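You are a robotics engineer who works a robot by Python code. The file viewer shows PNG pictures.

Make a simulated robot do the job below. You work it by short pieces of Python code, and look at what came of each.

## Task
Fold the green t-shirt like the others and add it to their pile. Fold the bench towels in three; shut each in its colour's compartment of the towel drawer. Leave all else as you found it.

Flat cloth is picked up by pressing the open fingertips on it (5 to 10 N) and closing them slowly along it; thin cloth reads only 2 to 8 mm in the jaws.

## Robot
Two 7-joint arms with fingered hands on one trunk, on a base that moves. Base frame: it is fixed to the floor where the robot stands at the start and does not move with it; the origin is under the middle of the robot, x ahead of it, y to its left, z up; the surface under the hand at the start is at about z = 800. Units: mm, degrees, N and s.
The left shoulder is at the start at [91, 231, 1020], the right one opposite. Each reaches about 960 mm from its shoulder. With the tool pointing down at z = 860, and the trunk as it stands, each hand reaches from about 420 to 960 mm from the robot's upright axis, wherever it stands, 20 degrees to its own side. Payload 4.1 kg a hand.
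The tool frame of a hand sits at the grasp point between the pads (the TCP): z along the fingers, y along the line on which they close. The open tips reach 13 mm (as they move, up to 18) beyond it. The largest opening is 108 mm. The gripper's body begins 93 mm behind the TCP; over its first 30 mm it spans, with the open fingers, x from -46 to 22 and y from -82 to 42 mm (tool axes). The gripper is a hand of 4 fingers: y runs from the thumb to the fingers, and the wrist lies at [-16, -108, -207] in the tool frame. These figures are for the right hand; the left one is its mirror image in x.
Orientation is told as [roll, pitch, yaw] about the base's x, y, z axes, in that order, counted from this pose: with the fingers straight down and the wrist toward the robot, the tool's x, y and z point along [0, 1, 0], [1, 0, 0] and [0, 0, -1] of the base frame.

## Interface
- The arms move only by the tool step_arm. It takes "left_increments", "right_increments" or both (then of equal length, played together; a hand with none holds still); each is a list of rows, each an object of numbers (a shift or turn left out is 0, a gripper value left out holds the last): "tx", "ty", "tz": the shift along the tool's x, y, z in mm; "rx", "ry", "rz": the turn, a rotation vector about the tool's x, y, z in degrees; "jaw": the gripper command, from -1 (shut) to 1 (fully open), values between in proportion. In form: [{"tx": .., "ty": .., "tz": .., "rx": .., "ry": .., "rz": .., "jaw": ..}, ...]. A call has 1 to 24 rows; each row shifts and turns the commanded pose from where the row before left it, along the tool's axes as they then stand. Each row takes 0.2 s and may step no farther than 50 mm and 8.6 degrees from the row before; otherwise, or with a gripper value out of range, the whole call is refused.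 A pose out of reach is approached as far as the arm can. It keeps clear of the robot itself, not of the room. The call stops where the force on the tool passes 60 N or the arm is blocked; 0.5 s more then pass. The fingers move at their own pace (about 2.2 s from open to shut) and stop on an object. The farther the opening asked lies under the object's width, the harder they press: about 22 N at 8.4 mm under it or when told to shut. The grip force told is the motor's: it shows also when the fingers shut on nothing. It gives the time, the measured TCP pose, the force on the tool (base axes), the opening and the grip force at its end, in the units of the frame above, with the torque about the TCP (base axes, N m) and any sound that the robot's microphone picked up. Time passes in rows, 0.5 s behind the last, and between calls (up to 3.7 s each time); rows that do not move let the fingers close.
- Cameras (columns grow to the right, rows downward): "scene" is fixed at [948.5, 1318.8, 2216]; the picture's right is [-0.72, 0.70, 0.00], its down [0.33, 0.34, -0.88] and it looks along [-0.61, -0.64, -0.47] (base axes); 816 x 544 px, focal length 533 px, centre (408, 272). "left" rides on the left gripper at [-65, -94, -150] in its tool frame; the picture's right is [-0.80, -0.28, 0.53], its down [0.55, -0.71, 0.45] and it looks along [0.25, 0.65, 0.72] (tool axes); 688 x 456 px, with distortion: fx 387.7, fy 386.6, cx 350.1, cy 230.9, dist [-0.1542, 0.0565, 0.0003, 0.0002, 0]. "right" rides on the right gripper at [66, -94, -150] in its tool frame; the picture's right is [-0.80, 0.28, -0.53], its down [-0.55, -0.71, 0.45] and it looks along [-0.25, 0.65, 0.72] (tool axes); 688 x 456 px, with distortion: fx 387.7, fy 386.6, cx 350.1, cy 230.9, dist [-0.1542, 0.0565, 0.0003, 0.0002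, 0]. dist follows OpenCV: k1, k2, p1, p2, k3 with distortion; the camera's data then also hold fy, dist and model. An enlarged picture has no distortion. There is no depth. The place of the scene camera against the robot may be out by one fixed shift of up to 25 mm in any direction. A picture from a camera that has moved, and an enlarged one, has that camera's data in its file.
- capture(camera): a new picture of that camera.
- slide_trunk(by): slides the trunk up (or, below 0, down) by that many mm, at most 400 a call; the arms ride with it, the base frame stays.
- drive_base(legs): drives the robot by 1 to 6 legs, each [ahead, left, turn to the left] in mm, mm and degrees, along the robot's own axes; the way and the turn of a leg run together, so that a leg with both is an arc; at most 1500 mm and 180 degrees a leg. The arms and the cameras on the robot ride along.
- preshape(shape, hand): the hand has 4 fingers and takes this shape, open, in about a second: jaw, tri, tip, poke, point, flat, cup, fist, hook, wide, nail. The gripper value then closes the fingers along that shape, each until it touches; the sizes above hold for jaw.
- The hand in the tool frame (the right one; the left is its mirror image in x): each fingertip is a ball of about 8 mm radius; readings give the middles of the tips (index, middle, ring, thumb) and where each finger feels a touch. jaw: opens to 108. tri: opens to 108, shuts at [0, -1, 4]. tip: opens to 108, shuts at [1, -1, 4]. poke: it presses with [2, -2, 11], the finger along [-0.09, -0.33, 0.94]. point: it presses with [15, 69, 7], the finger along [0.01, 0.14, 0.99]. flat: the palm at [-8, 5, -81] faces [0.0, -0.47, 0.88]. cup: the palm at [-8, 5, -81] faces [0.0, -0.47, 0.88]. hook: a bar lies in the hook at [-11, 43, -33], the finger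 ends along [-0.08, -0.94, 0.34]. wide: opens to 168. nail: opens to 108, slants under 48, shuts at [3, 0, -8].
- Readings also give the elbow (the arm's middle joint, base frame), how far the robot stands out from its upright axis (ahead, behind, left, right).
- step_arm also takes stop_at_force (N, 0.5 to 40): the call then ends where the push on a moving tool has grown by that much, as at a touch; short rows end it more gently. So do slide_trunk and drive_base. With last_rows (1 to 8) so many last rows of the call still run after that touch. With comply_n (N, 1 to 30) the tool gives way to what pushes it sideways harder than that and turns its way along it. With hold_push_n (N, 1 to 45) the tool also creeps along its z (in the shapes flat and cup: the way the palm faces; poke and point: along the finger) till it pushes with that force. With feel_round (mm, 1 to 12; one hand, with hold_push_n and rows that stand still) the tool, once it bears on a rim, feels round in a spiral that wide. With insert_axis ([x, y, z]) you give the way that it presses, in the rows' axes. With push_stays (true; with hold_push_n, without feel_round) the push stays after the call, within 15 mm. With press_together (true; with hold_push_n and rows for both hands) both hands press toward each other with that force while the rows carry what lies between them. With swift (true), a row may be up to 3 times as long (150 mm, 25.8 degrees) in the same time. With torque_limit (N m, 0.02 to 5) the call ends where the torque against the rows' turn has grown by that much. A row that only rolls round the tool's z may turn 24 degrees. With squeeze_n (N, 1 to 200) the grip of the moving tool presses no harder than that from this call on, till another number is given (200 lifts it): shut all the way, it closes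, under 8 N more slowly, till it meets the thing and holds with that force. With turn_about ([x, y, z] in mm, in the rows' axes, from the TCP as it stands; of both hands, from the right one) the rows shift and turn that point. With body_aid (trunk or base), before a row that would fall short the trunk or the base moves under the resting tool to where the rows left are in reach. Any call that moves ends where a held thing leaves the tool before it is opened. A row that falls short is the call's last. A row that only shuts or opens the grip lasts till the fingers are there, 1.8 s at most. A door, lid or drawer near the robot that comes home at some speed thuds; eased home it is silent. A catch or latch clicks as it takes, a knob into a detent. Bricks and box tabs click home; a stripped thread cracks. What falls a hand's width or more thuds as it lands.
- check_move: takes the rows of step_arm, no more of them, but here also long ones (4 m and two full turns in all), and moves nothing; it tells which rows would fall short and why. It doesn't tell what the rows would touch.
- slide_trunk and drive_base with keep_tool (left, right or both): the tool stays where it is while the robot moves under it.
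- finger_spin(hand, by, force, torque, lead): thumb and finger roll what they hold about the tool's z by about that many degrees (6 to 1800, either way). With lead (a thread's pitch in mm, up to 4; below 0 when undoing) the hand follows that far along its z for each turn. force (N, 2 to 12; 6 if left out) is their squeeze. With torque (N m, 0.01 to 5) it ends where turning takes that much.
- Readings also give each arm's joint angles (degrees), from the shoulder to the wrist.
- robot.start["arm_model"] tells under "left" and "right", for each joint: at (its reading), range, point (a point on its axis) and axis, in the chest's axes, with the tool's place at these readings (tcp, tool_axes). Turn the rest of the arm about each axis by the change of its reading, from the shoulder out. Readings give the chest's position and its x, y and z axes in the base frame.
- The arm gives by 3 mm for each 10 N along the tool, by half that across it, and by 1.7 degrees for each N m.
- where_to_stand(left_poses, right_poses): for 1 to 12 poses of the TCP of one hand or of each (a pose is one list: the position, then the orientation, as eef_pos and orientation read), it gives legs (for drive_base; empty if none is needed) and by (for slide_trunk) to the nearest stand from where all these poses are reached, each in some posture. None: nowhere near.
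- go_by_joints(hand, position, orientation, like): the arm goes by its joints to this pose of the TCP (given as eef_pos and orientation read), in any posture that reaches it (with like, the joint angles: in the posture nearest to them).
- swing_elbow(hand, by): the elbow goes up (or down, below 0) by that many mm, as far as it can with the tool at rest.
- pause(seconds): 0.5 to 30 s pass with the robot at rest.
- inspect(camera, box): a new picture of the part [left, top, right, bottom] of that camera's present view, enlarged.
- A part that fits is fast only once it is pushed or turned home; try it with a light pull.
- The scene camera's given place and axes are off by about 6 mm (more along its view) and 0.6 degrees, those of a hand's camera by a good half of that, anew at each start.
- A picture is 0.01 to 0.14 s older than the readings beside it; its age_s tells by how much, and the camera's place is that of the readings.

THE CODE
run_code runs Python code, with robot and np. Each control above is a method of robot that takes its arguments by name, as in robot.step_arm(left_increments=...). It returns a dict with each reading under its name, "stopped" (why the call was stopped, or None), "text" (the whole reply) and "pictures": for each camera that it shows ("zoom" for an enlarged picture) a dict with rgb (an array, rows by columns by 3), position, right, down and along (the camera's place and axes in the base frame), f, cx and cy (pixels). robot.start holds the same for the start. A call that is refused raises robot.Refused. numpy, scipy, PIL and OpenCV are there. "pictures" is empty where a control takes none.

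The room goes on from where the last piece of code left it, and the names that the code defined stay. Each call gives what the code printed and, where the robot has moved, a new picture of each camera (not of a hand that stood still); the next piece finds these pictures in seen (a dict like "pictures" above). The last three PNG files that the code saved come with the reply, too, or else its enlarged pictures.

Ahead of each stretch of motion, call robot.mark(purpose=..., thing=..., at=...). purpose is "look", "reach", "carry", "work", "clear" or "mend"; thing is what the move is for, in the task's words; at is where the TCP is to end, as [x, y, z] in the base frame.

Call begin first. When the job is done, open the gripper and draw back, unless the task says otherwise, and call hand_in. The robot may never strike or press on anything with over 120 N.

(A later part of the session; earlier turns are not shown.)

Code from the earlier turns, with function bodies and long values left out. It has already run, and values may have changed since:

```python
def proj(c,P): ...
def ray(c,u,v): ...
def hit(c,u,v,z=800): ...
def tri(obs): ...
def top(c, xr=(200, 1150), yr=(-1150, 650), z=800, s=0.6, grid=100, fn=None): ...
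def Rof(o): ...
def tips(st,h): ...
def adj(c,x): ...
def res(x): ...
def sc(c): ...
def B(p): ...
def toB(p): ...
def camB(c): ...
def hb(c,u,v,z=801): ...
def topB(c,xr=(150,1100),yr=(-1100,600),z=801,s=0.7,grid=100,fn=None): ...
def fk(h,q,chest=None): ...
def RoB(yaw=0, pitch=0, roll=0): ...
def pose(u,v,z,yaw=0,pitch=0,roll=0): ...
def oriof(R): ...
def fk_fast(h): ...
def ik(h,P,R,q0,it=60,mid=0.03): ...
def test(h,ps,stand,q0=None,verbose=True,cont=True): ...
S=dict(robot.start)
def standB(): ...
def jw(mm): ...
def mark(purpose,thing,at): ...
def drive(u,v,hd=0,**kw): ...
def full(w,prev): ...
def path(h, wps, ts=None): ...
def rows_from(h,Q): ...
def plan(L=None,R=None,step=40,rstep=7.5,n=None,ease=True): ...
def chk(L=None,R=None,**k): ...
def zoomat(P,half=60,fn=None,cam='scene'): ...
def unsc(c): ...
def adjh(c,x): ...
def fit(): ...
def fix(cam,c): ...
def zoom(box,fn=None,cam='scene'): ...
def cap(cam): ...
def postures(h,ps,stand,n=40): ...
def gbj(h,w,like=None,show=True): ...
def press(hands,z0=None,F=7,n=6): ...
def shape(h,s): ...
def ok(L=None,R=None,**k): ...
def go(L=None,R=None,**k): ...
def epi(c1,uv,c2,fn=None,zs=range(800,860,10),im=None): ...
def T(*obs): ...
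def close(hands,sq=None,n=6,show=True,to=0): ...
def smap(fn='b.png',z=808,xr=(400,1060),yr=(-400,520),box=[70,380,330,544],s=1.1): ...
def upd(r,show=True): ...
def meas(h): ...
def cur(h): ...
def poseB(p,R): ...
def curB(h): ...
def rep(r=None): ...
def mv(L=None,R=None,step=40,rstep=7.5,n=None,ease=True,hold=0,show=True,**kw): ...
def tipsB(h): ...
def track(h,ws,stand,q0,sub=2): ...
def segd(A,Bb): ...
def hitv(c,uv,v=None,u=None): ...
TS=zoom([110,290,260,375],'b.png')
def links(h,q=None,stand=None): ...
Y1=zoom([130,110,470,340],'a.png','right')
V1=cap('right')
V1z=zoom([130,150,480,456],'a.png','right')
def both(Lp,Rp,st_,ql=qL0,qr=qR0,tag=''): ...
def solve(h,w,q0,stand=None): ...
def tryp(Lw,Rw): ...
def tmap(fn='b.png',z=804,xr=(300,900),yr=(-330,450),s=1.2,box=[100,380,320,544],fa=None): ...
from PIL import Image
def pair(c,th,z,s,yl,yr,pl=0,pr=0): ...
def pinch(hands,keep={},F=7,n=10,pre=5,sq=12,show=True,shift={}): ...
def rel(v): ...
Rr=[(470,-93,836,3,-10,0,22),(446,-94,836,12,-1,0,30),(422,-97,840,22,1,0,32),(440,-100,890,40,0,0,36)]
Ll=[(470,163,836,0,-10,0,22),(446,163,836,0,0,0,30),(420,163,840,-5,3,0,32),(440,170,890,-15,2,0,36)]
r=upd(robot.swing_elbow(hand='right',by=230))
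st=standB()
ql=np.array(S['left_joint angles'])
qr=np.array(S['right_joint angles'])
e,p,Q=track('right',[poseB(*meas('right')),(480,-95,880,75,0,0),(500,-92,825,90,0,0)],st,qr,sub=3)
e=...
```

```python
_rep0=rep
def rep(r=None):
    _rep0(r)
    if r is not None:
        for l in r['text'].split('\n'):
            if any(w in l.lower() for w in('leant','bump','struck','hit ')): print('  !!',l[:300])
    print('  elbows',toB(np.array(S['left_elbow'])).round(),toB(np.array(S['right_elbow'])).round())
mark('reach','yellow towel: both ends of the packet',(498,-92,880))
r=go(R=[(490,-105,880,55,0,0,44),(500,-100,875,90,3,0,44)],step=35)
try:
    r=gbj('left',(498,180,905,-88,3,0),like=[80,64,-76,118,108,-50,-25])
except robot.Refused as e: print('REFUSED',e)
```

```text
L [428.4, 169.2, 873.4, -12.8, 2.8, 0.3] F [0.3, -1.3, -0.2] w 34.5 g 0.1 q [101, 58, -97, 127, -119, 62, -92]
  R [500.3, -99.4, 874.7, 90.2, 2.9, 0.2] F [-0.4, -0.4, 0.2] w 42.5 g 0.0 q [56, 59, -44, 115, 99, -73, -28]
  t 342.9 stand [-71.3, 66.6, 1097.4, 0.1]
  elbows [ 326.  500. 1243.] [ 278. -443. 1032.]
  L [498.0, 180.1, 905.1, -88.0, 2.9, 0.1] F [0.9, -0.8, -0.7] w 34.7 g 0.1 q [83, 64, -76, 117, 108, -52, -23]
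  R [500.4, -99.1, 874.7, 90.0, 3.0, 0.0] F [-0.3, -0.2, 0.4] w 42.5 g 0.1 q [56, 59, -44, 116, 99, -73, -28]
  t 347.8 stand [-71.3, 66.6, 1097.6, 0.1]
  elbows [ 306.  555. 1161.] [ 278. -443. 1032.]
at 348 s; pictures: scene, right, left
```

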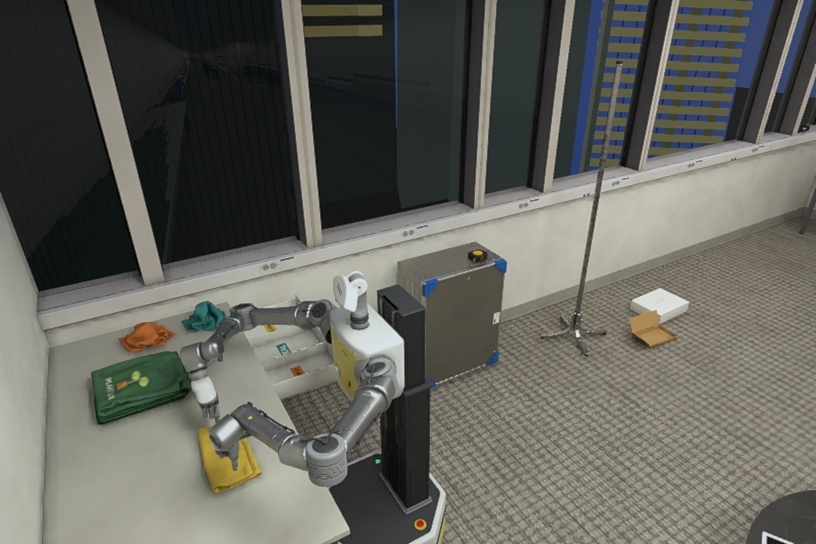

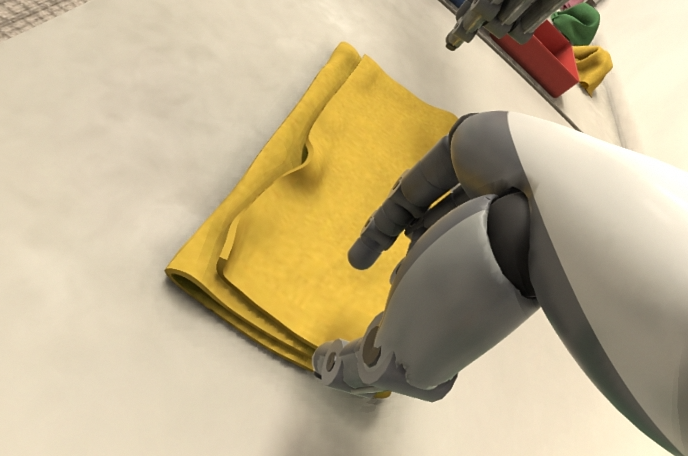

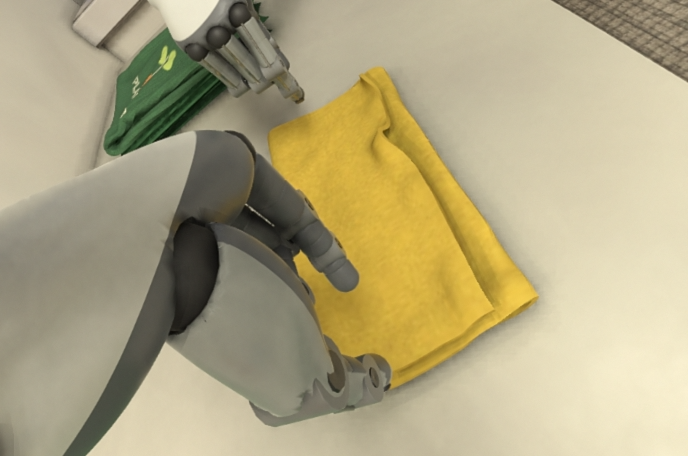

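```python
cl=fix('left',seen['left']);cr=fix('right',seen['right'])
print('L end fold1',T((cl,(537,296)),(cr,(345,42))),'flap',T((cl,(494,310)),(cr,(366,56))))
print('L lower edge',hb(cl,395,388,803),hb(cl,450,357,803),'flap edge',hb(cl,395,368,815))
print('R end fold1',T((cl,(380,68)),(cr,(168,270))),'flap',T((cl,(362,76)),(cr,(220,268))))
print('R lower',hb(cr,312,371,801),hb(cr,310,345,817))
qL0=[70,62,-70,115,70,-55,40];qR0=[62,60,-55,115,70,-65,40]
ql=np.array(S['left_joint angles']);qr=np.array(S['right_joint angles'])
for st in [(-30,-210,1097,-80),(-30,-220,1097,-90),(30,-220,1097,-85)]:
    Lp=[(191,-828,1000,180,5,0),(191,-828,780,180,10,0),(212,-828,697,180,20,0)];Rp=[(-9,-828,1000,0,5,0),(-9,-828,780,0,10,0),(-32,-828,697,0,20,0)]
    QL,QR,pL,pR=both(Lp,Rp,st,ql,qr);print(QL[[0,-1]].round(),QR[[0,-1]].round(),pL[-1].round().tolist(),pR[-1].round().tolist())
```

```text
L end fold1 (array([421.4, 184.9, 812.4]), array([1.3, 1.3])) flap (array([447.7, 180.7, 816.7]), array([0.6, 0.6]))
L lower edge [533.4587743  192.48567375 803.        ] [488.61706094 190.2807166  803.        ] flap edge [523.64038475 183.53059235 815.        ]
R end fold1 (array([ 419. , -110.5,  811. ]), array([0.9, 0.9])) flap (array([440.8, -99.2, 824. ]), array([0.4, 0.4]))
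R lower [ 521.88916822 -117.68423609  801.        ] [ 508.69867632 -109.47160671  817.        ]
 (-30, -210, 1097, -80) [0. 0. 0. 0. 0.] [0. 0. 0. 0. 0.] [200, 200, 200, 222, 244]
[[ 91.  52. -69.  88. 123. -74. -46.]
 [ 75.  40. -88.  85.  97. -58. -45.]] [[ 74.  50. -46. 106.  98. -80. -10.]
 [ 57.  40. -66.  97.  72. -70. -15.]] [[218.0, -255.0, 1112.0], [419.0, -578.0, 1056.0], [243.0, -844.0, 928.0], [212.0, -828.0, 697.0]] [[-246.0, -334.0, 1108.0], [-359.0, -673.0, 965.0], [-63.0, -844.0, 929.0], [-32.0, -828.0, 697.0]]
 (-30, -220, 1097, -90) [0. 0. 0. 0. 0.] [0. 0. 0. 0. 0.] [200, 200, 200, 222, 244]
[[ 87.  70. -69. 101. 124. -71. -42.]
 [ 70.  56. -88.  99.  93. -53. -37.]] [[ 80.  37. -49.  98.  97. -80. -13.]
 [ 63.  27. -70.  89.  74. -70. -19.]] [[207.0, -307.0, 1111.0], [446.0, -606.0, 1071.0], [243.0, -844.0, 928.0], [212.0, -828.0, 697.0]] [[-264.0, -306.0, 1110.0], [-346.0, -653.0, 967.0], [-63.0, -844.0, 929.0], [-32.0, -828.0, 697.0]]
 (30, -220, 1097, -85) [0. 0. 0. 0. 0.] [0. 0. 0. 0. 0.] [200, 200, 200, 222, 244]
[[ 91.  56. -70.  98. 121. -69. -36.]
 [ 75.  43. -90.  93.  92. -54. -33.]] [[ 73.  51. -45. 106. 101. -81. -15.]
 [ 56.  40. -66.  99.  74. -71. -20.]] [[273.0, -287.0, 1112.0], [463.0, -617.0, 1063.0], [243.0, -844.0, 928.0], [212.0, -828.0, 697.0]] [[-196.0, -325.0, 1107.0], [-344.0, -650.0, 965.0], [-63.0, -844.0, 929.0], [-32.0, -828.0, 697.0]]
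at 348 s; pictures: none, as the robot has not moved
```

```python
mark('reach','yellow towel: both ends of the packet',(500,171,824))
r=go(L=[(500,173,860,-90,-8,0,35),(501,171,825,-90,-10,0,35)],R=[(500,-98,850,90,-6,0,35),(500,-97,825,90,-10,0,35)],step=25)
print(tipsB('left')[[0,3]],tipsB('right')[[0,3]])
```

```text
L [501.6, 170.6, 824.0, -89.9, -9.8, -0.1] F [-0.6, -0.5, -0.4] w 33.2 g 0.1 q [68, 62, -72, 113, 111, -42, -38]
  R [500.3, -98.1, 824.5, 90.0, -9.8, -0.1] F [-0.7, 0.9, 0.3] w 34.0 g 0.0 q [45, 58, -40, 112, 103, -64, -40]
  t 349.8 stand [-71.3, 66.6, 1097.6, 0.1]
  elbows [ 295.  567. 1086.] [ 245. -452.  983.]
[[501.7 144.7 823.7]
 [503.7 196.2 816.4]] [[ 500.1  -72.3  824.4]
 [ 502.5 -123.3  817.2]]
at 350 s; pictures: scene, right, left
```

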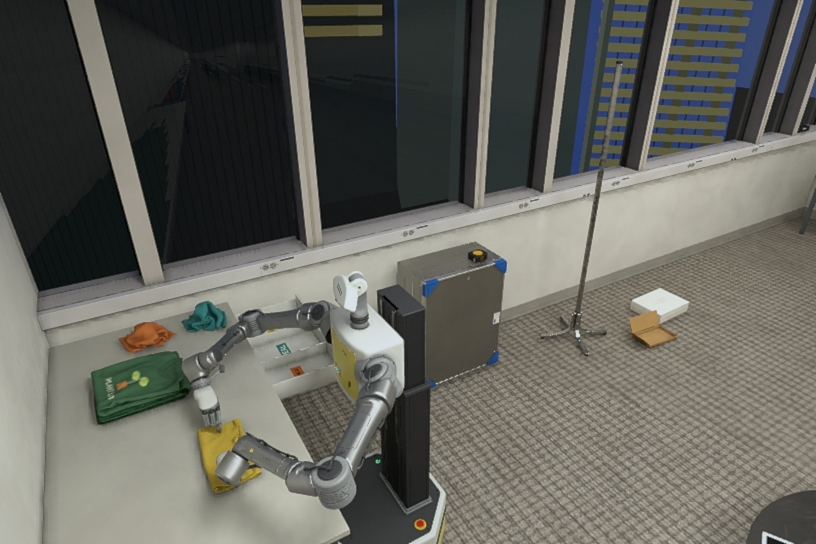

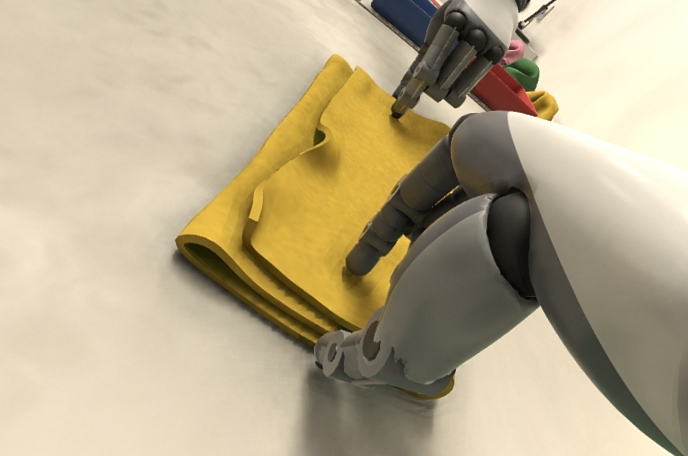

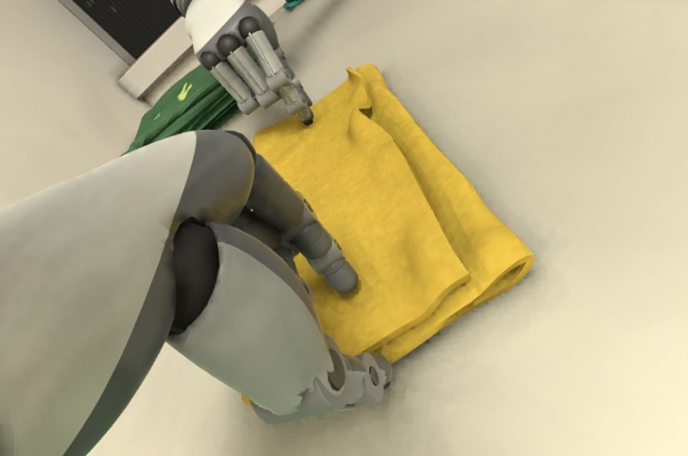

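```python
r=pinch(['left','right'],keep={'left':0.6,'right':0.6},F=6,sq=18,pre=4,n=8)
print(tipsB('left')[[0,3]],tipsB('right')[[0,3]])
mark('carry','yellow towel',(520,135,1000))
if S['left_width']>3 and S['right_width']>3:
    r=go(L=[(502,150,865,-90,-5,0),(512,136,930,-90,0,0),(530,135,1000,-90,0,0)],R=[(501,-76,865,90,-5,0),(511,-62,930,90,0,0),(530,-61,1000,90,0,0)],step=25)
    c=zoom([140,340,320,500],'a.png')
```

```text
L [500.9, 160.5, 816.4, -89.9, -10.0, 0.0] F [0.7, 1.6, 6.2] w 11.6 g 17.9 q [68, 60, -72, 113, 109, -41, -37]
  R [499.8, -87.7, 816.4, 90.0, -9.9, 0.1] F [0.2, -1.6, 5.1] w 17.7 g 18.3 q [45, 57, -41, 112, 102, -63, -40]
  t 353.0 stand [-71.3, 66.6, 1097.8, 0.1]
  elbows [ 304.  562. 1081.] [ 251. -449.  978.]
[[499.5 152.1 814.8]
 [499.9 168.1 813.7]] [[498.9 -75.5 815.5]
 [499.  -96.5 814.1]]
  L [530.8, 133.9, 996.2, -90.3, 0.0, -0.2] F [-0.2, 0.5, -0.6] w 8.5 g 17.3 q [89, 57, -68, 106, 117, -61, -26]
  R [531.0, -61.4, 996.5, 90.1, -0.3, -0.2] F [-0.9, 0.2, -0.3] w 8.3 g 17.6 q [68, 55, -39, 108, 107, -80, -24]
  t 355.3 stand [-71.3, 66.6, 1096.6, 0.1]
  elbows [ 331.  513. 1192.] [ 321. -408. 1083.]
at 356 s; pictures: scene, right, left, a.png
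```

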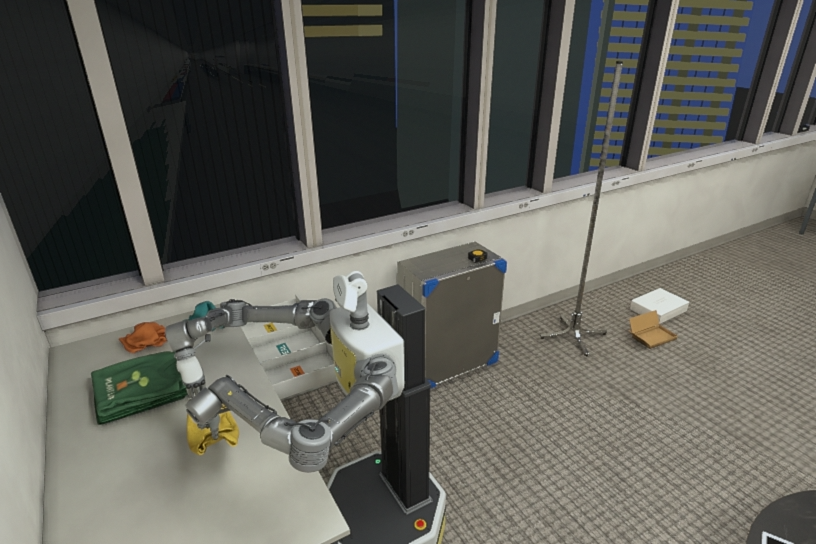

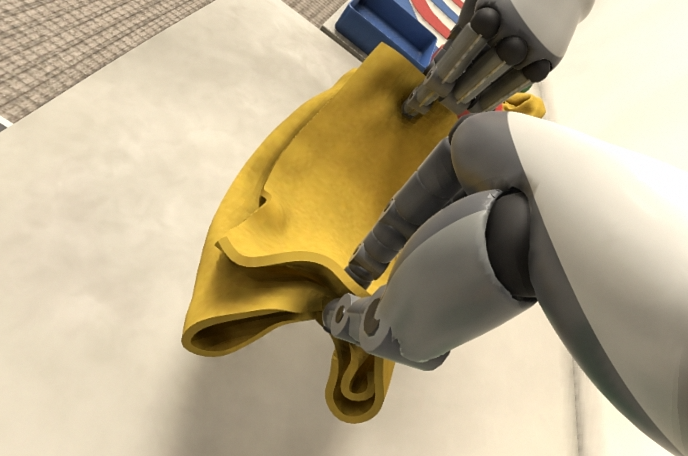

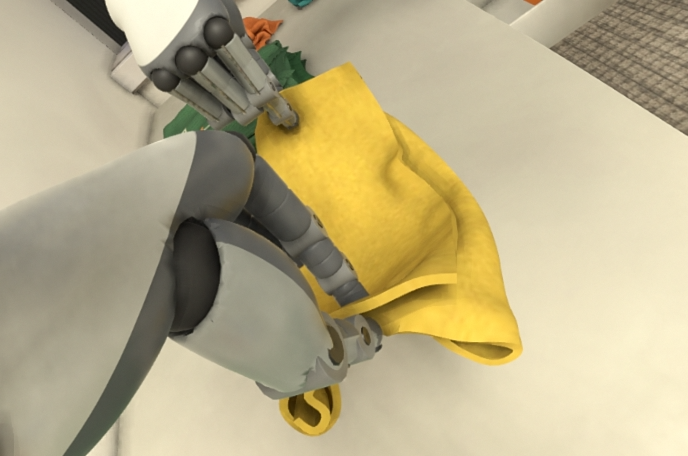

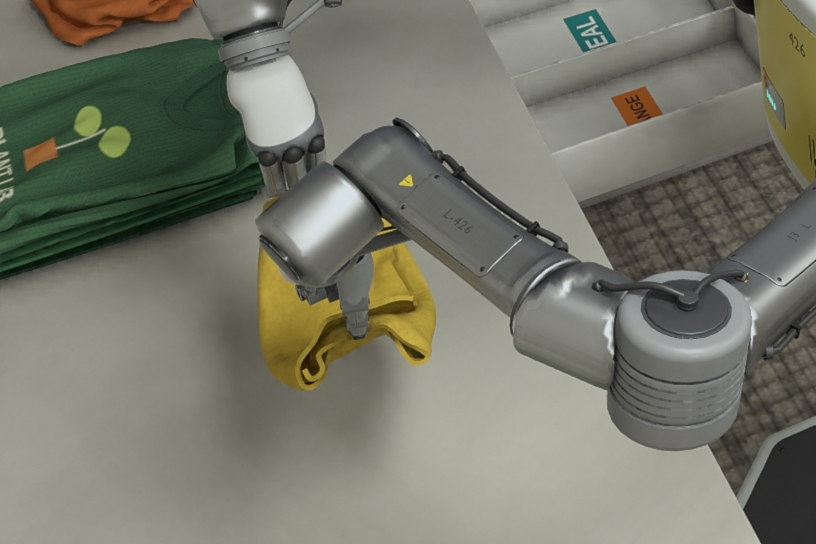

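```python
mark('carry','yellow towel to the yellow compartment',(189,-828,830))
r=drive(-10,-225,-83)
c=zoom([200,270,380,390],'a.png')
```

```text
| cut short: leg 1
  L [160.2, -806.8, 997.2, -170.9, -0.1, -0.3] F [-0.6, 0.2, -0.5] w 3.9 g 18.1 q [89, 57, -68, 106, 117, -61, -26]
  R [-31.8, -840.1, 997.1, 9.3, -0.4, -0.2] F [-0.3, 0.1, 0.3] w 7.6 g 17.8 q [68, 55, -39, 108, 107, -80, -24]
  t 360.4 stand [-3.8, -227.7, 1096.5, -80.8]
  elbows [ 504. -550. 1192.] [-409. -688. 1085.]
at 360 s; pictures: scene, right, left, a.png
```

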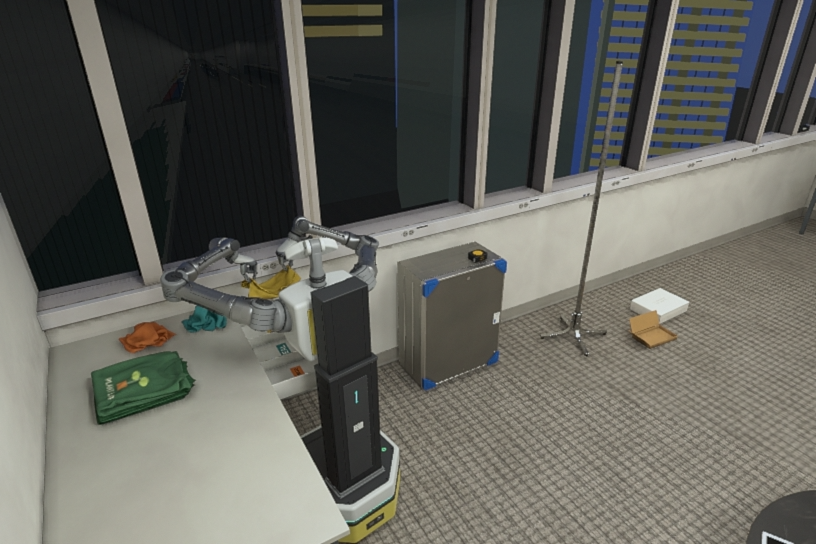

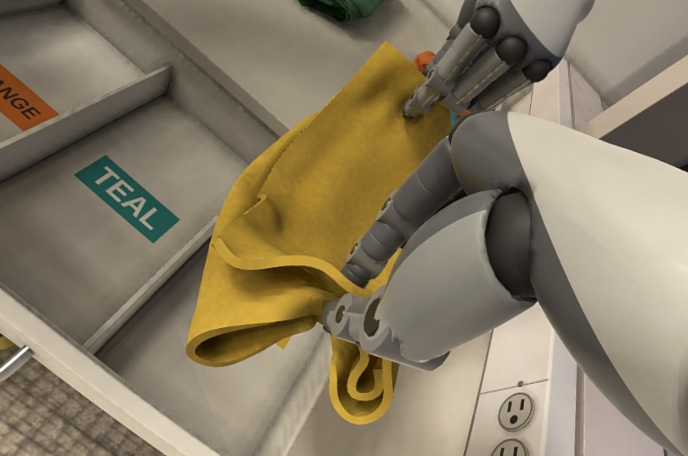

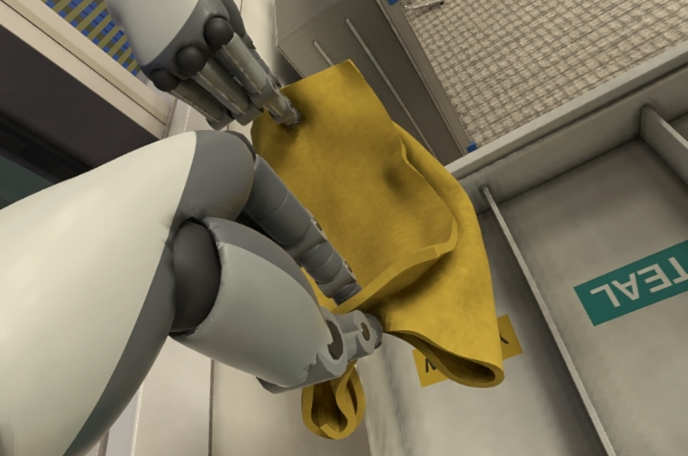

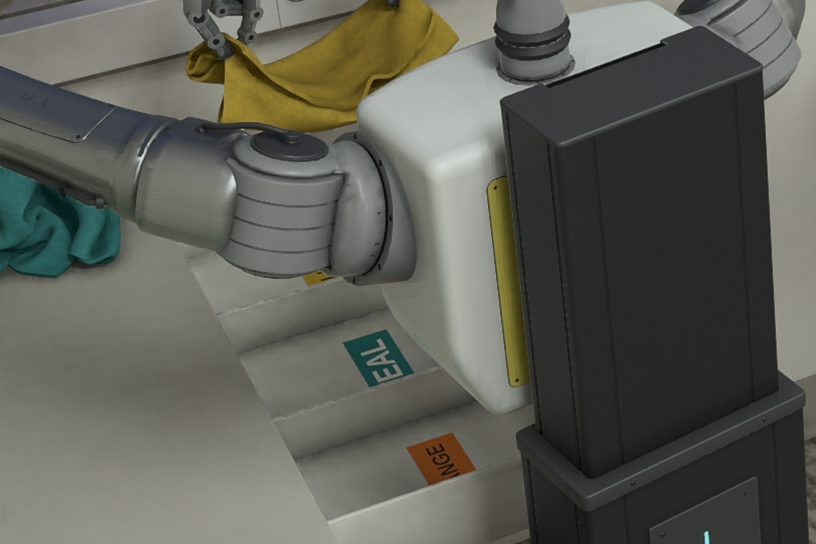

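```python
print(r['text'])
cl=fix('left',seen['left']);cr=fix('right',seen['right'])
z1=zoom([260,250,530,450],'a.png','left');z2=zoom([160,240,430,440],'b.png','right')
print('back top of teal/orange divider',hb(cr,168,67,737),'yellow divider front',hb(cr,87,350,737),hb(cl,485,188,737),'teal/orange front',hb(cl,645,106,737))
print('side wall top',hb(cr,265,455,756),hb(cr,322,375,756))
```

```text
time: 360.4
left_eef_pos: [-38.3, -821.7, 997.2]
left_orientation: [-0.3, -0.1, 175.2]
left_contact_force: [-0.5, 0.3, -0.5]
left_moment: [0.0, -0.01, 0.03]
left_width: 3.9
left_finger_force: 18.1
left_shape: tip
left_fingertips: [[-0.8, 8.2, 4.2], [8.6, -3.1, -63.5], [27.5, -4.3, -70.6], [-1.0, -8.5, 2.0]]
left_joint angles: [89.1, 57.4, -68.2, 106.1, 117.3, -60.6, -25.6]
left_elbow: [356.7, -654.7, 1192.2]
right_eef_pos: [-232.7, -807.9, 997.1]
right_orientation: [-0.2, -0.4, -4.6]
right_contact_force: [-0.3, 0.2, 0.3]
right_moment: [-0.01, 0.01, 0.03]
right_width: 7.6
right_finger_force: 17.8
right_shape: tip
right_fingertips: [[3.8, 7.4, 3.3], [-8.0, -2.3, -63.3], [-26.5, -4.8, -70.7], [1.0, -8.8, 1.9]]
right_joint angles: [68.1, 55.2, -39.3, 107.6, 106.9, -80.1, -24.0]
right_elbow: [-561.8, -569.6, 1084.9]
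trunk travel left (down, up): [-604.0, 336.0]
robot x, y, heading: [-58.4, -220.1, -94.7]
stands out: [666.0, 289.0, 512.0, 554.0]
chest position: [-58.2, -223.5, 1096.5]
chest axes: [[-0.0785, -0.9969, -0.0046], [0.9969, -0.0785, 0.0001], [-0.0005, -0.0046, 1.0]]
stops so far: 1
cut short: leg 1
back top of teal/orange divider [ 252.55748691 -521.41083466  737.        ] yellow divider front [ -80.71516745 -729.6445112   737.        ] [ -68.8964719  -726.26574949  737.        ] teal/orange front [ -70.2191297 -518.9728395  737.       ]
side wall top [ -66.22957986 -918.25935118  756.        ] [  34.49535497 -930.6226851   756.        ]
at 360 s; pictures: a.png, b.png
```

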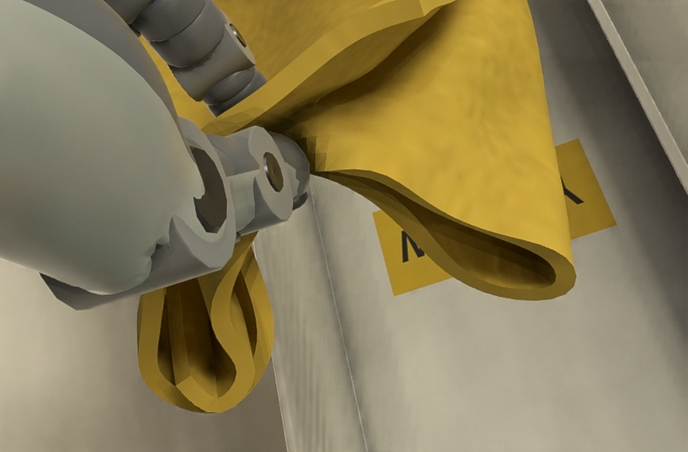

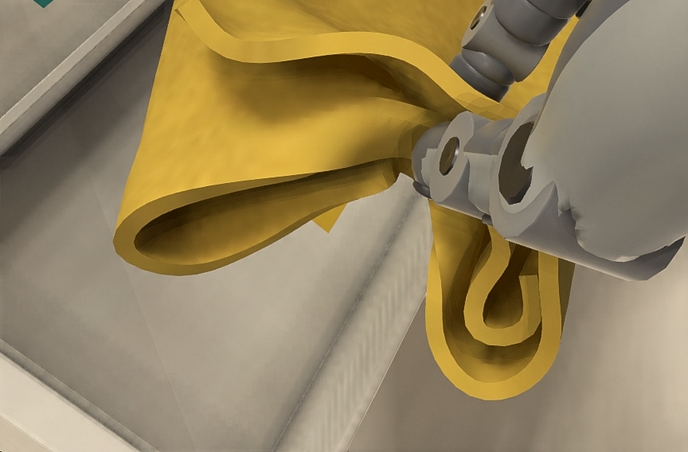

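```python
r=go(L=[(186,-827,920,-180,3,0),(188,-828,830,-180,7,0),(190,-828,775,-180,10,0)],R=[(-9,-829,920,0,3,0),(-8,-828,830,0,7,0),(-9,-828,775,0,10,0)],step=30)
c=zoom([200,270,380,390],'a.png')
```

```text
L [187.3, -826.4, 776.1, 179.9, 10.0, 0.1] F [-0.5, 0.6, -0.2] w 4.0 g 18.2 q [76, 47, -80, 97, 102, -57, -40]
  R [-10.0, -827.0, 773.9, -0.0, 10.2, -0.0] F [0.4, 0.3, -0.3] w 7.6 g 17.6 q [56, 47, -57, 110, 78, -69, -13]
  t 362.7 stand [-3.8, -227.7, 1096.6, -80.8]
  elbows [ 472. -585. 1084.] [-383. -677.  984.]
at 363 s; pictures: scene, right, left, a.png
```

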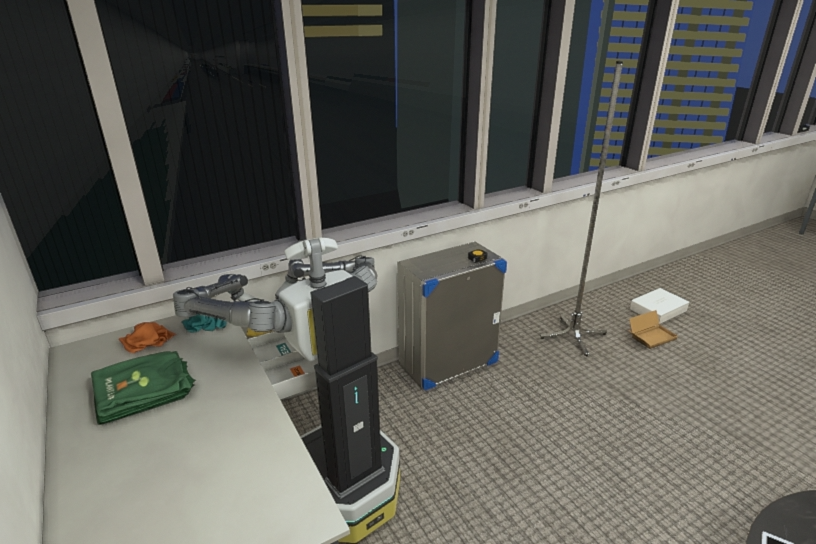

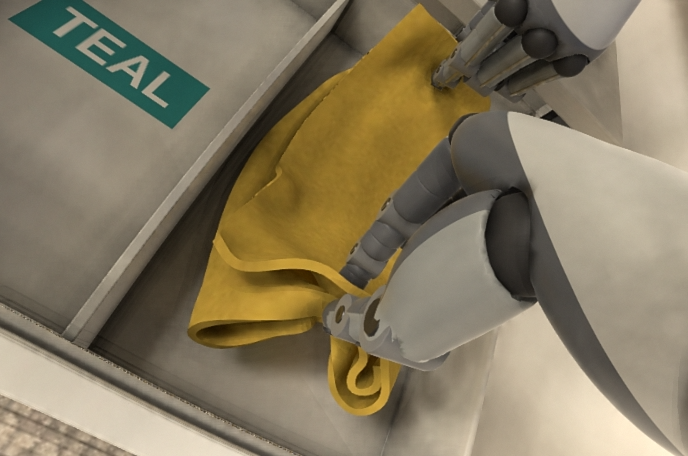

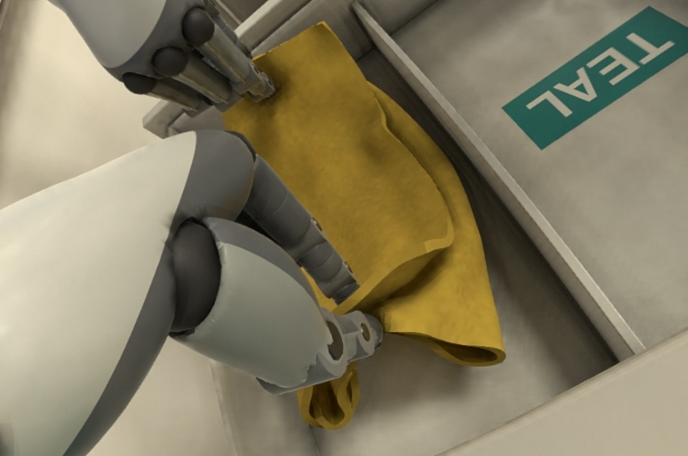

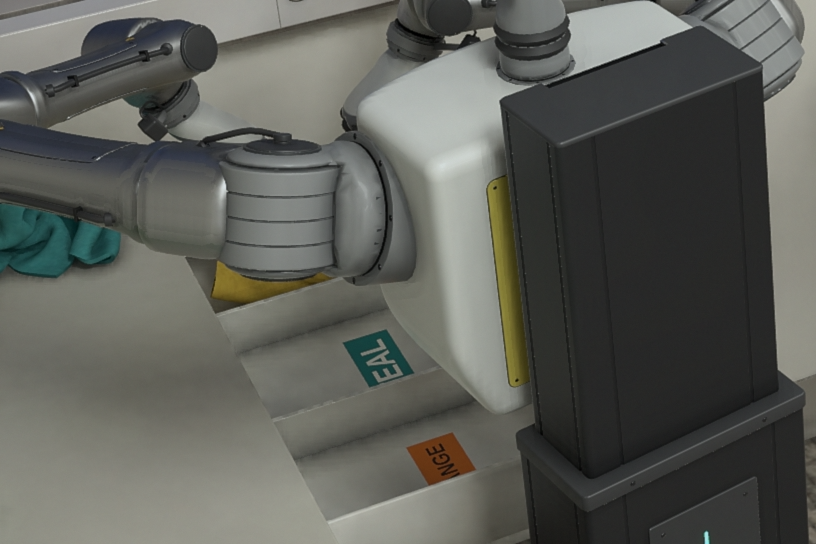

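```python
mark('carry','yellow towel: lay it in the yellow compartment',(211,-828,709))
r=go(L=[(195,-828,748,-180,14,0),(205,-828,724,-180,18,0),(211,-828,709,-180,20,0)],R=[(-14,-828,748,0,14,0),(-24,-828,724,0,18,0),(-30,-828,709,0,20,0)],step=10,stop_at_force=10)
```

```text
L [211.0, -828.9, 710.2, 180.0, 19.7, 0.1] F [-3.4, 0.3, 1.0] w 3.6 g 18.5 q [75, 42, -87, 94, 93, -57, -37]
  R [-30.4, -827.1, 709.0, 0.1, 20.0, -0.2] F [3.9, -0.2, -0.6] w 6.7 g 18.0 q [55, 44, -64, 105, 71, -72, -13]
  t 366.1 stand [-3.8, -227.7, 1096.5, -80.8]
  elbows [ 453. -596. 1061.] [-366. -678.  968.]
at 366 s; pictures: scene, right, left
```

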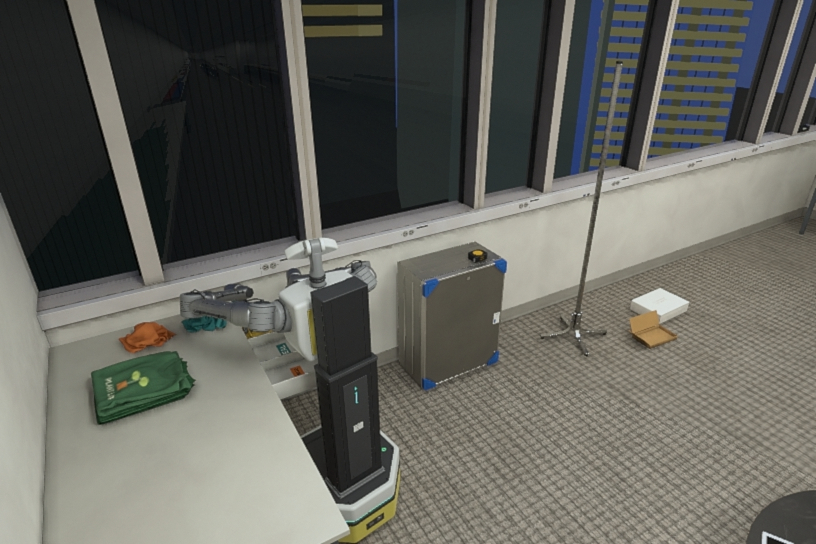

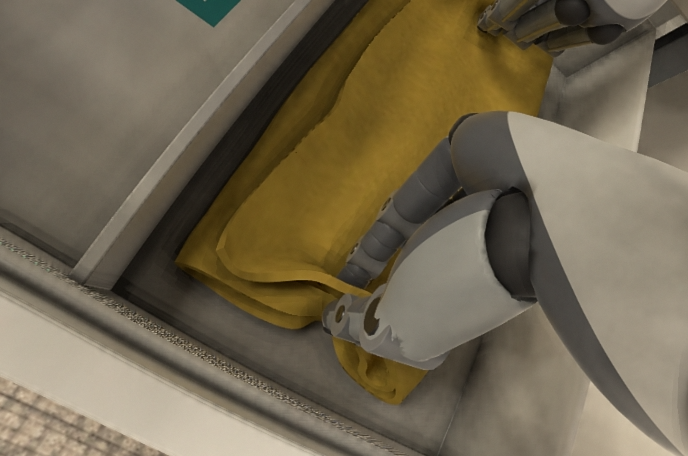

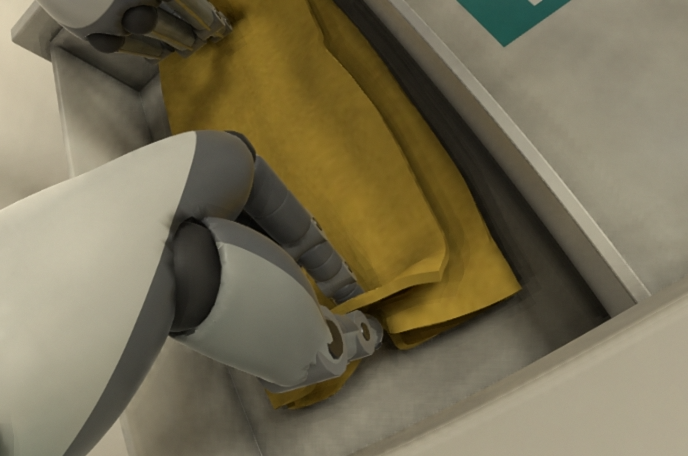

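```python
mark('clear','yellow towel',(195,-828,860))
r=go(L=[(210,-828,706,-180,20,0,14),(210,-828,704,-180,20,0,34)],R=[(-30,-828,706,0,20,0,14),(-30,-828,704,0,20,0,34)],n=5,ease=False,show=False)
r=go(L=[(210,-828,735,-180,20,0,34),(200,-820,860,-180,12,0,34)],R=[(-30,-828,735,0,20,0,34),(-25,-820,860,0,12,0,34)],step=30)
```

```text
L [199.7, -819.8, 859.8, 179.8, 12.2, 0.0] F [0.9, 0.1, -0.8] w 34.5 g 0.1 q [83, 51, -77, 102, 107, -63, -37]
  R [-26.5, -818.8, 859.1, 0.2, 12.4, -0.1] F [-0.1, -0.3, -0.3] w 33.8 g 0.1 q [62, 52, -53, 115, 86, -76, -9]
  t 370.2 stand [-3.8, -227.7, 1097.2, -80.8]
  elbows [ 487. -573. 1142.] [-395. -684. 1035.]
at 370 s; pictures: scene, right, left
```

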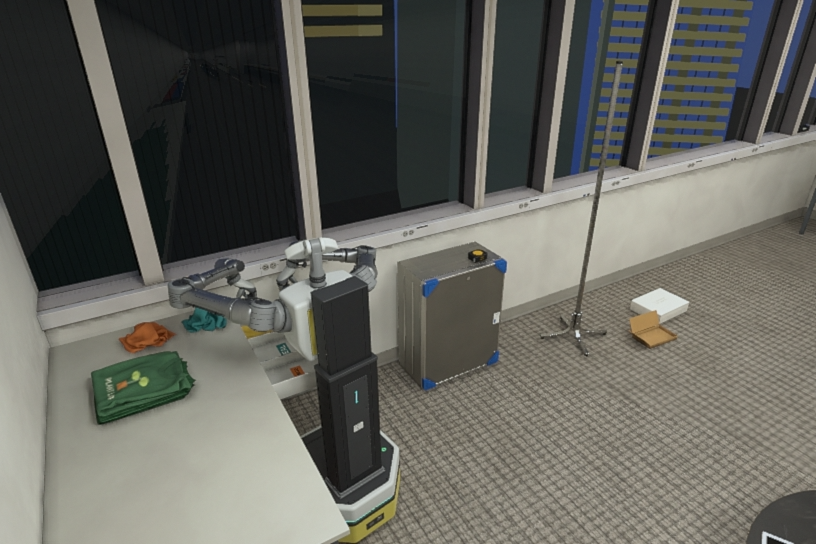

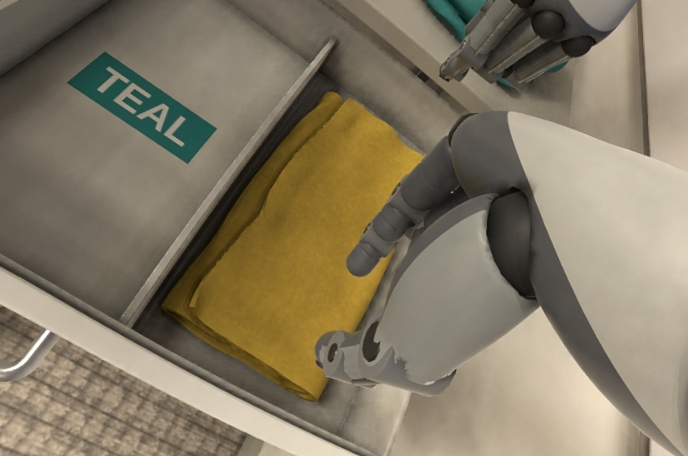

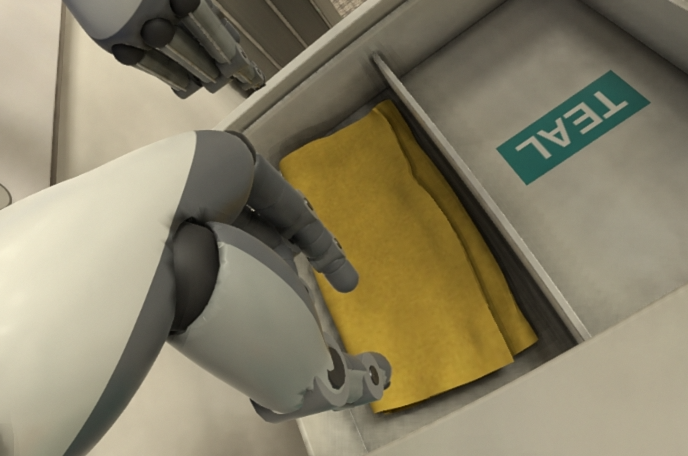

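```python
cl=fix('left',seen['left']);cr=fix('right',seen['right'])
print(T((cl,(386,100)),(cr,(162,307)))[0],T((cl,(537,341)),(cr,(331,92)))[0],T((cl,(279,163)),(cr,(318,400)))[0],hb(cl,375,412,690))
c1=zoom([165,285,245,340],'a.png')
Image.fromarray(TS['rgb']).save('b.png')
Image.fromarray(V1z['rgb']).save('c.png')
```

```text
[ -55.3 -743.8  686.7] [ 241.6 -759.1  685.2] [ -63.4 -890.5  704.8] [ 230.24993931 -909.12977875  690.        ]
at 370 s; pictures: a.png, b.png, c.png
```

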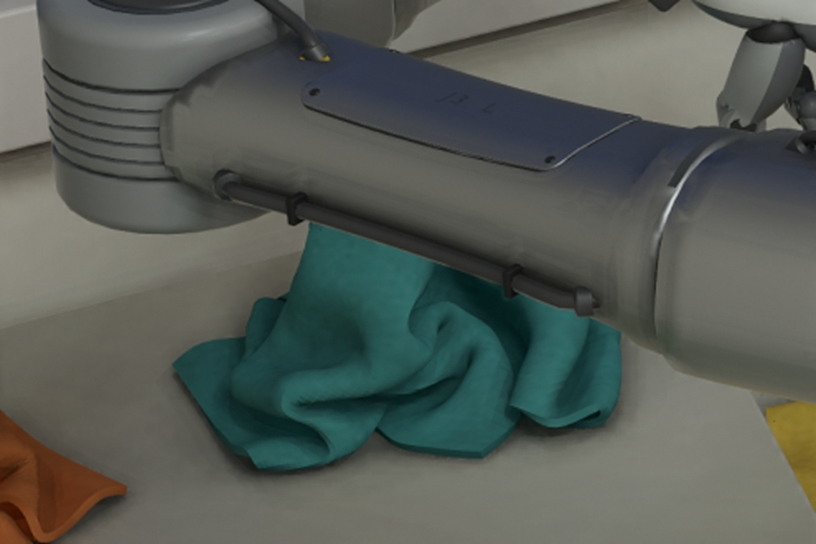

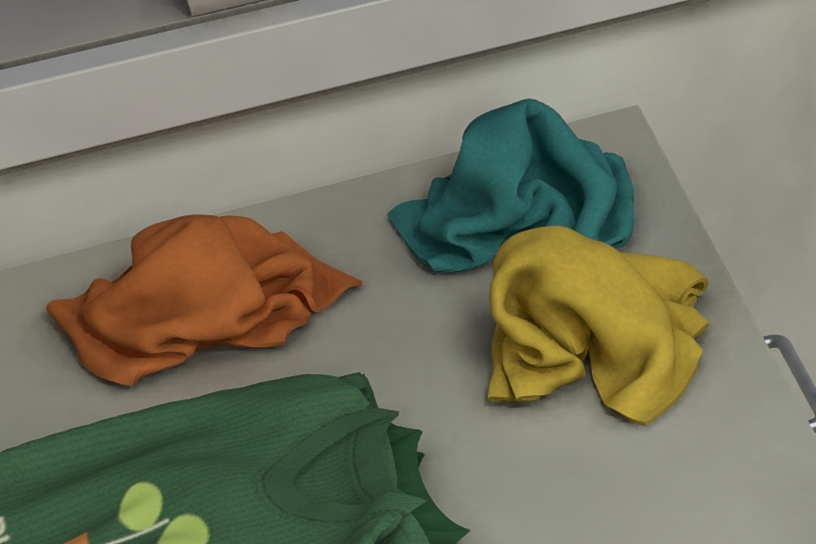

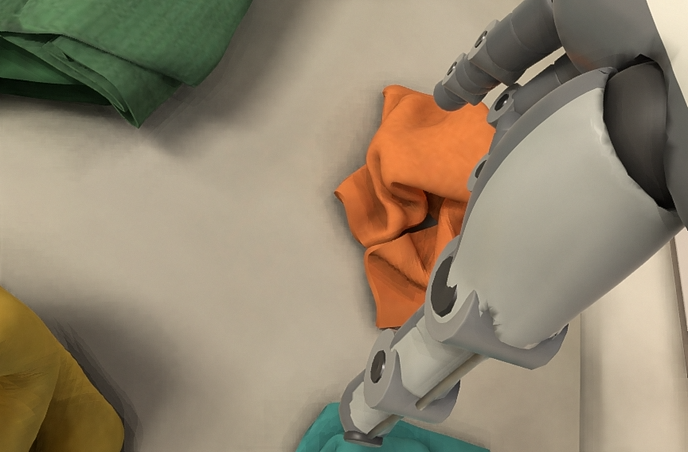

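```python
for p in [(174,364),(258,468),(484,455),(380,435),(560,425),(512,405),(605,425)]: print(p,hb(c1,*p,804).round(),hb(c1,*p,820).round())
c2=zoom([180,305,232,340],'a.png')
Image.fromarray(Y1['rgb']).save('b.png');Image.fromarray(V1['rgb']).save('c.png')
```

```text
(174, 364) [ 495. -930.  804.] [ 496. -902.  820.]
(258, 468) [ 476. -814.  804.] [ 477. -788.  820.]
(484, 455) [ 380. -770.  804.] [ 383. -745.  820.]
(380, 435) [ 420. -813.  804.] [ 422. -787.  820.]
(560, 425) [ 343. -778.  804.] [ 346. -752.  820.]
(512, 405) [ 359. -808.  804.] [ 362. -781.  820.]
(605, 425) [ 324. -767.  804.] [ 327. -741.  820.]
at 370 s; pictures: a.png, b.png, c.png
```

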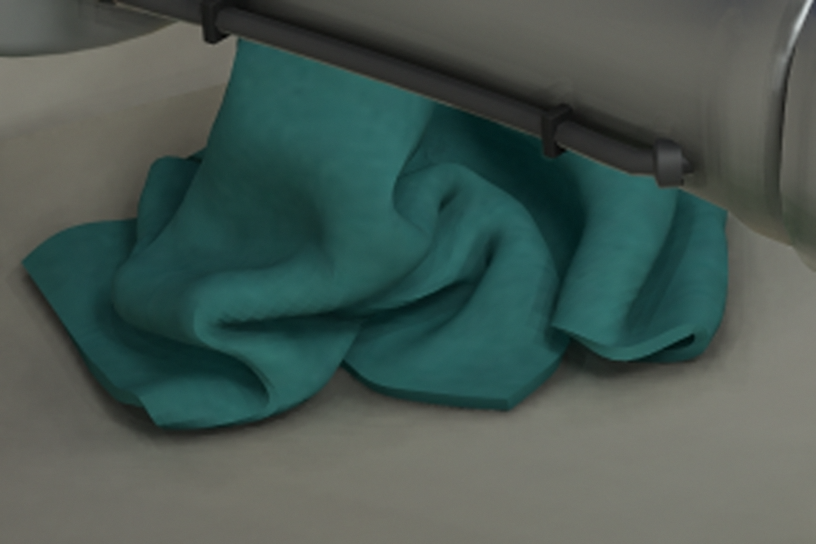

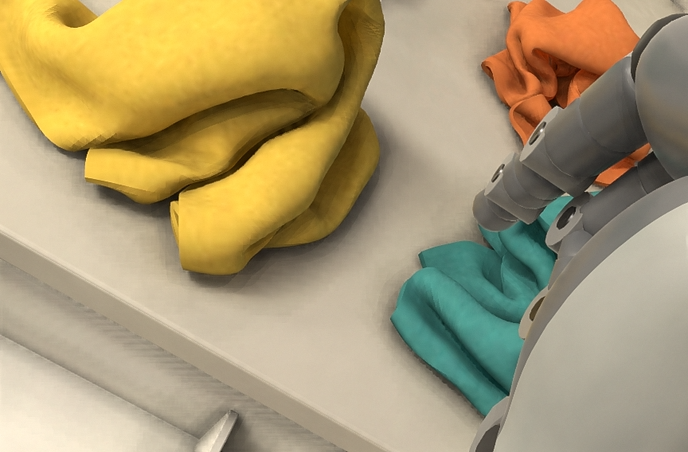

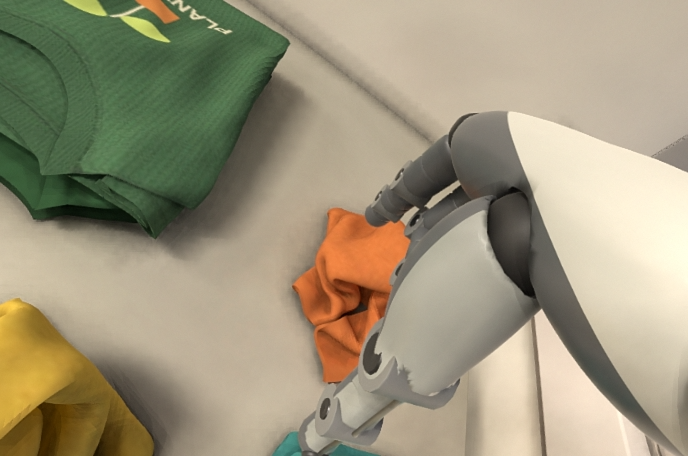

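```python
mark('reach','teal towel: its flat corner',(382,-785,818))
r=go(L=[(250,-785,925,-160,8,0,38),(345,-760,925,-115,0,0,38),(380,-765,890,-95,0,0,38)],step=40)
cl=fix('left',seen['left'])
c1=zoom([165,285,245,340],'a.png')
```

```text
L [381.1, -766.6, 891.1, -94.9, -0.2, 0.0] F [-0.1, 0.2, -0.1] w 35.8 g 0.0 q [71, 85, -80, 130, 53, -51, 63]
  R [-26.6, -817.9, 860.9, 0.2, 12.5, -0.2] F [0.6, -0.1, 0.3] w 33.8 g 0.0 q [62, 52, -53, 115, 86, -76, -9]
  t 373.6 stand [-3.8, -227.7, 1095.9, -80.8]
  elbows [ 607. -385. 1162.] [-393. -684. 1035.]
at 374 s; pictures: scene, left, a.png
```

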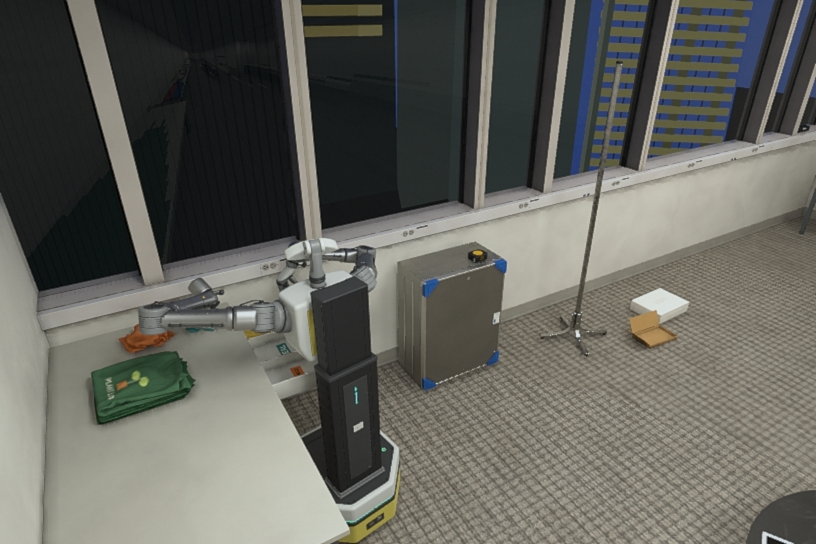

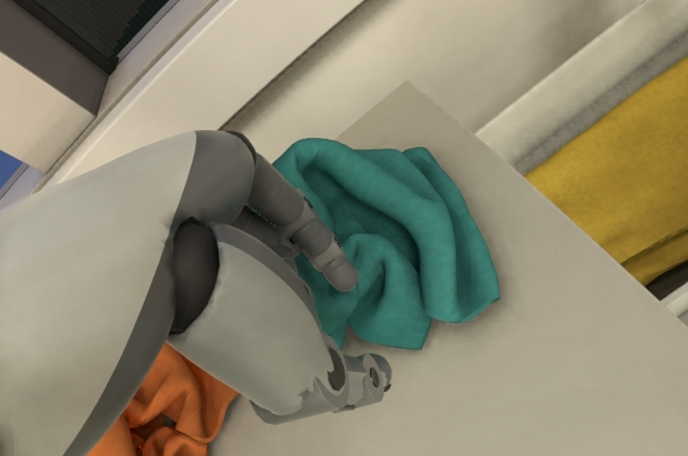

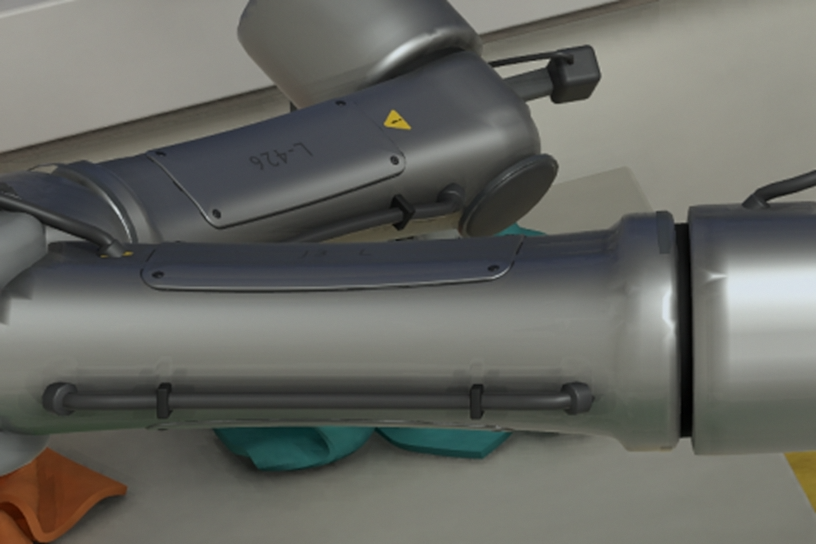

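```python
z1=zoom([320,230,520,365],'a.png','left')
print(T((cl,(420,349)),(c1,(484,455))),hb(cl,420,349,803),hb(cl,431,320,803),hb(cl,362,338,803))
topB(cl,xr=(280,520),yr=(-930,-690),z=804,s=3,grid=20,fn='b.png')
```

```text
(array([ 298. , -813.9,  790.7]), array([78.7, 78.7])) [ 220.2709135  -814.70820542  803.        ] [ 208.90201069 -800.74608962  803.        ] [ 196.81108731 -844.84947626  803.        ]
at 374 s; pictures: a.png, b.png
```

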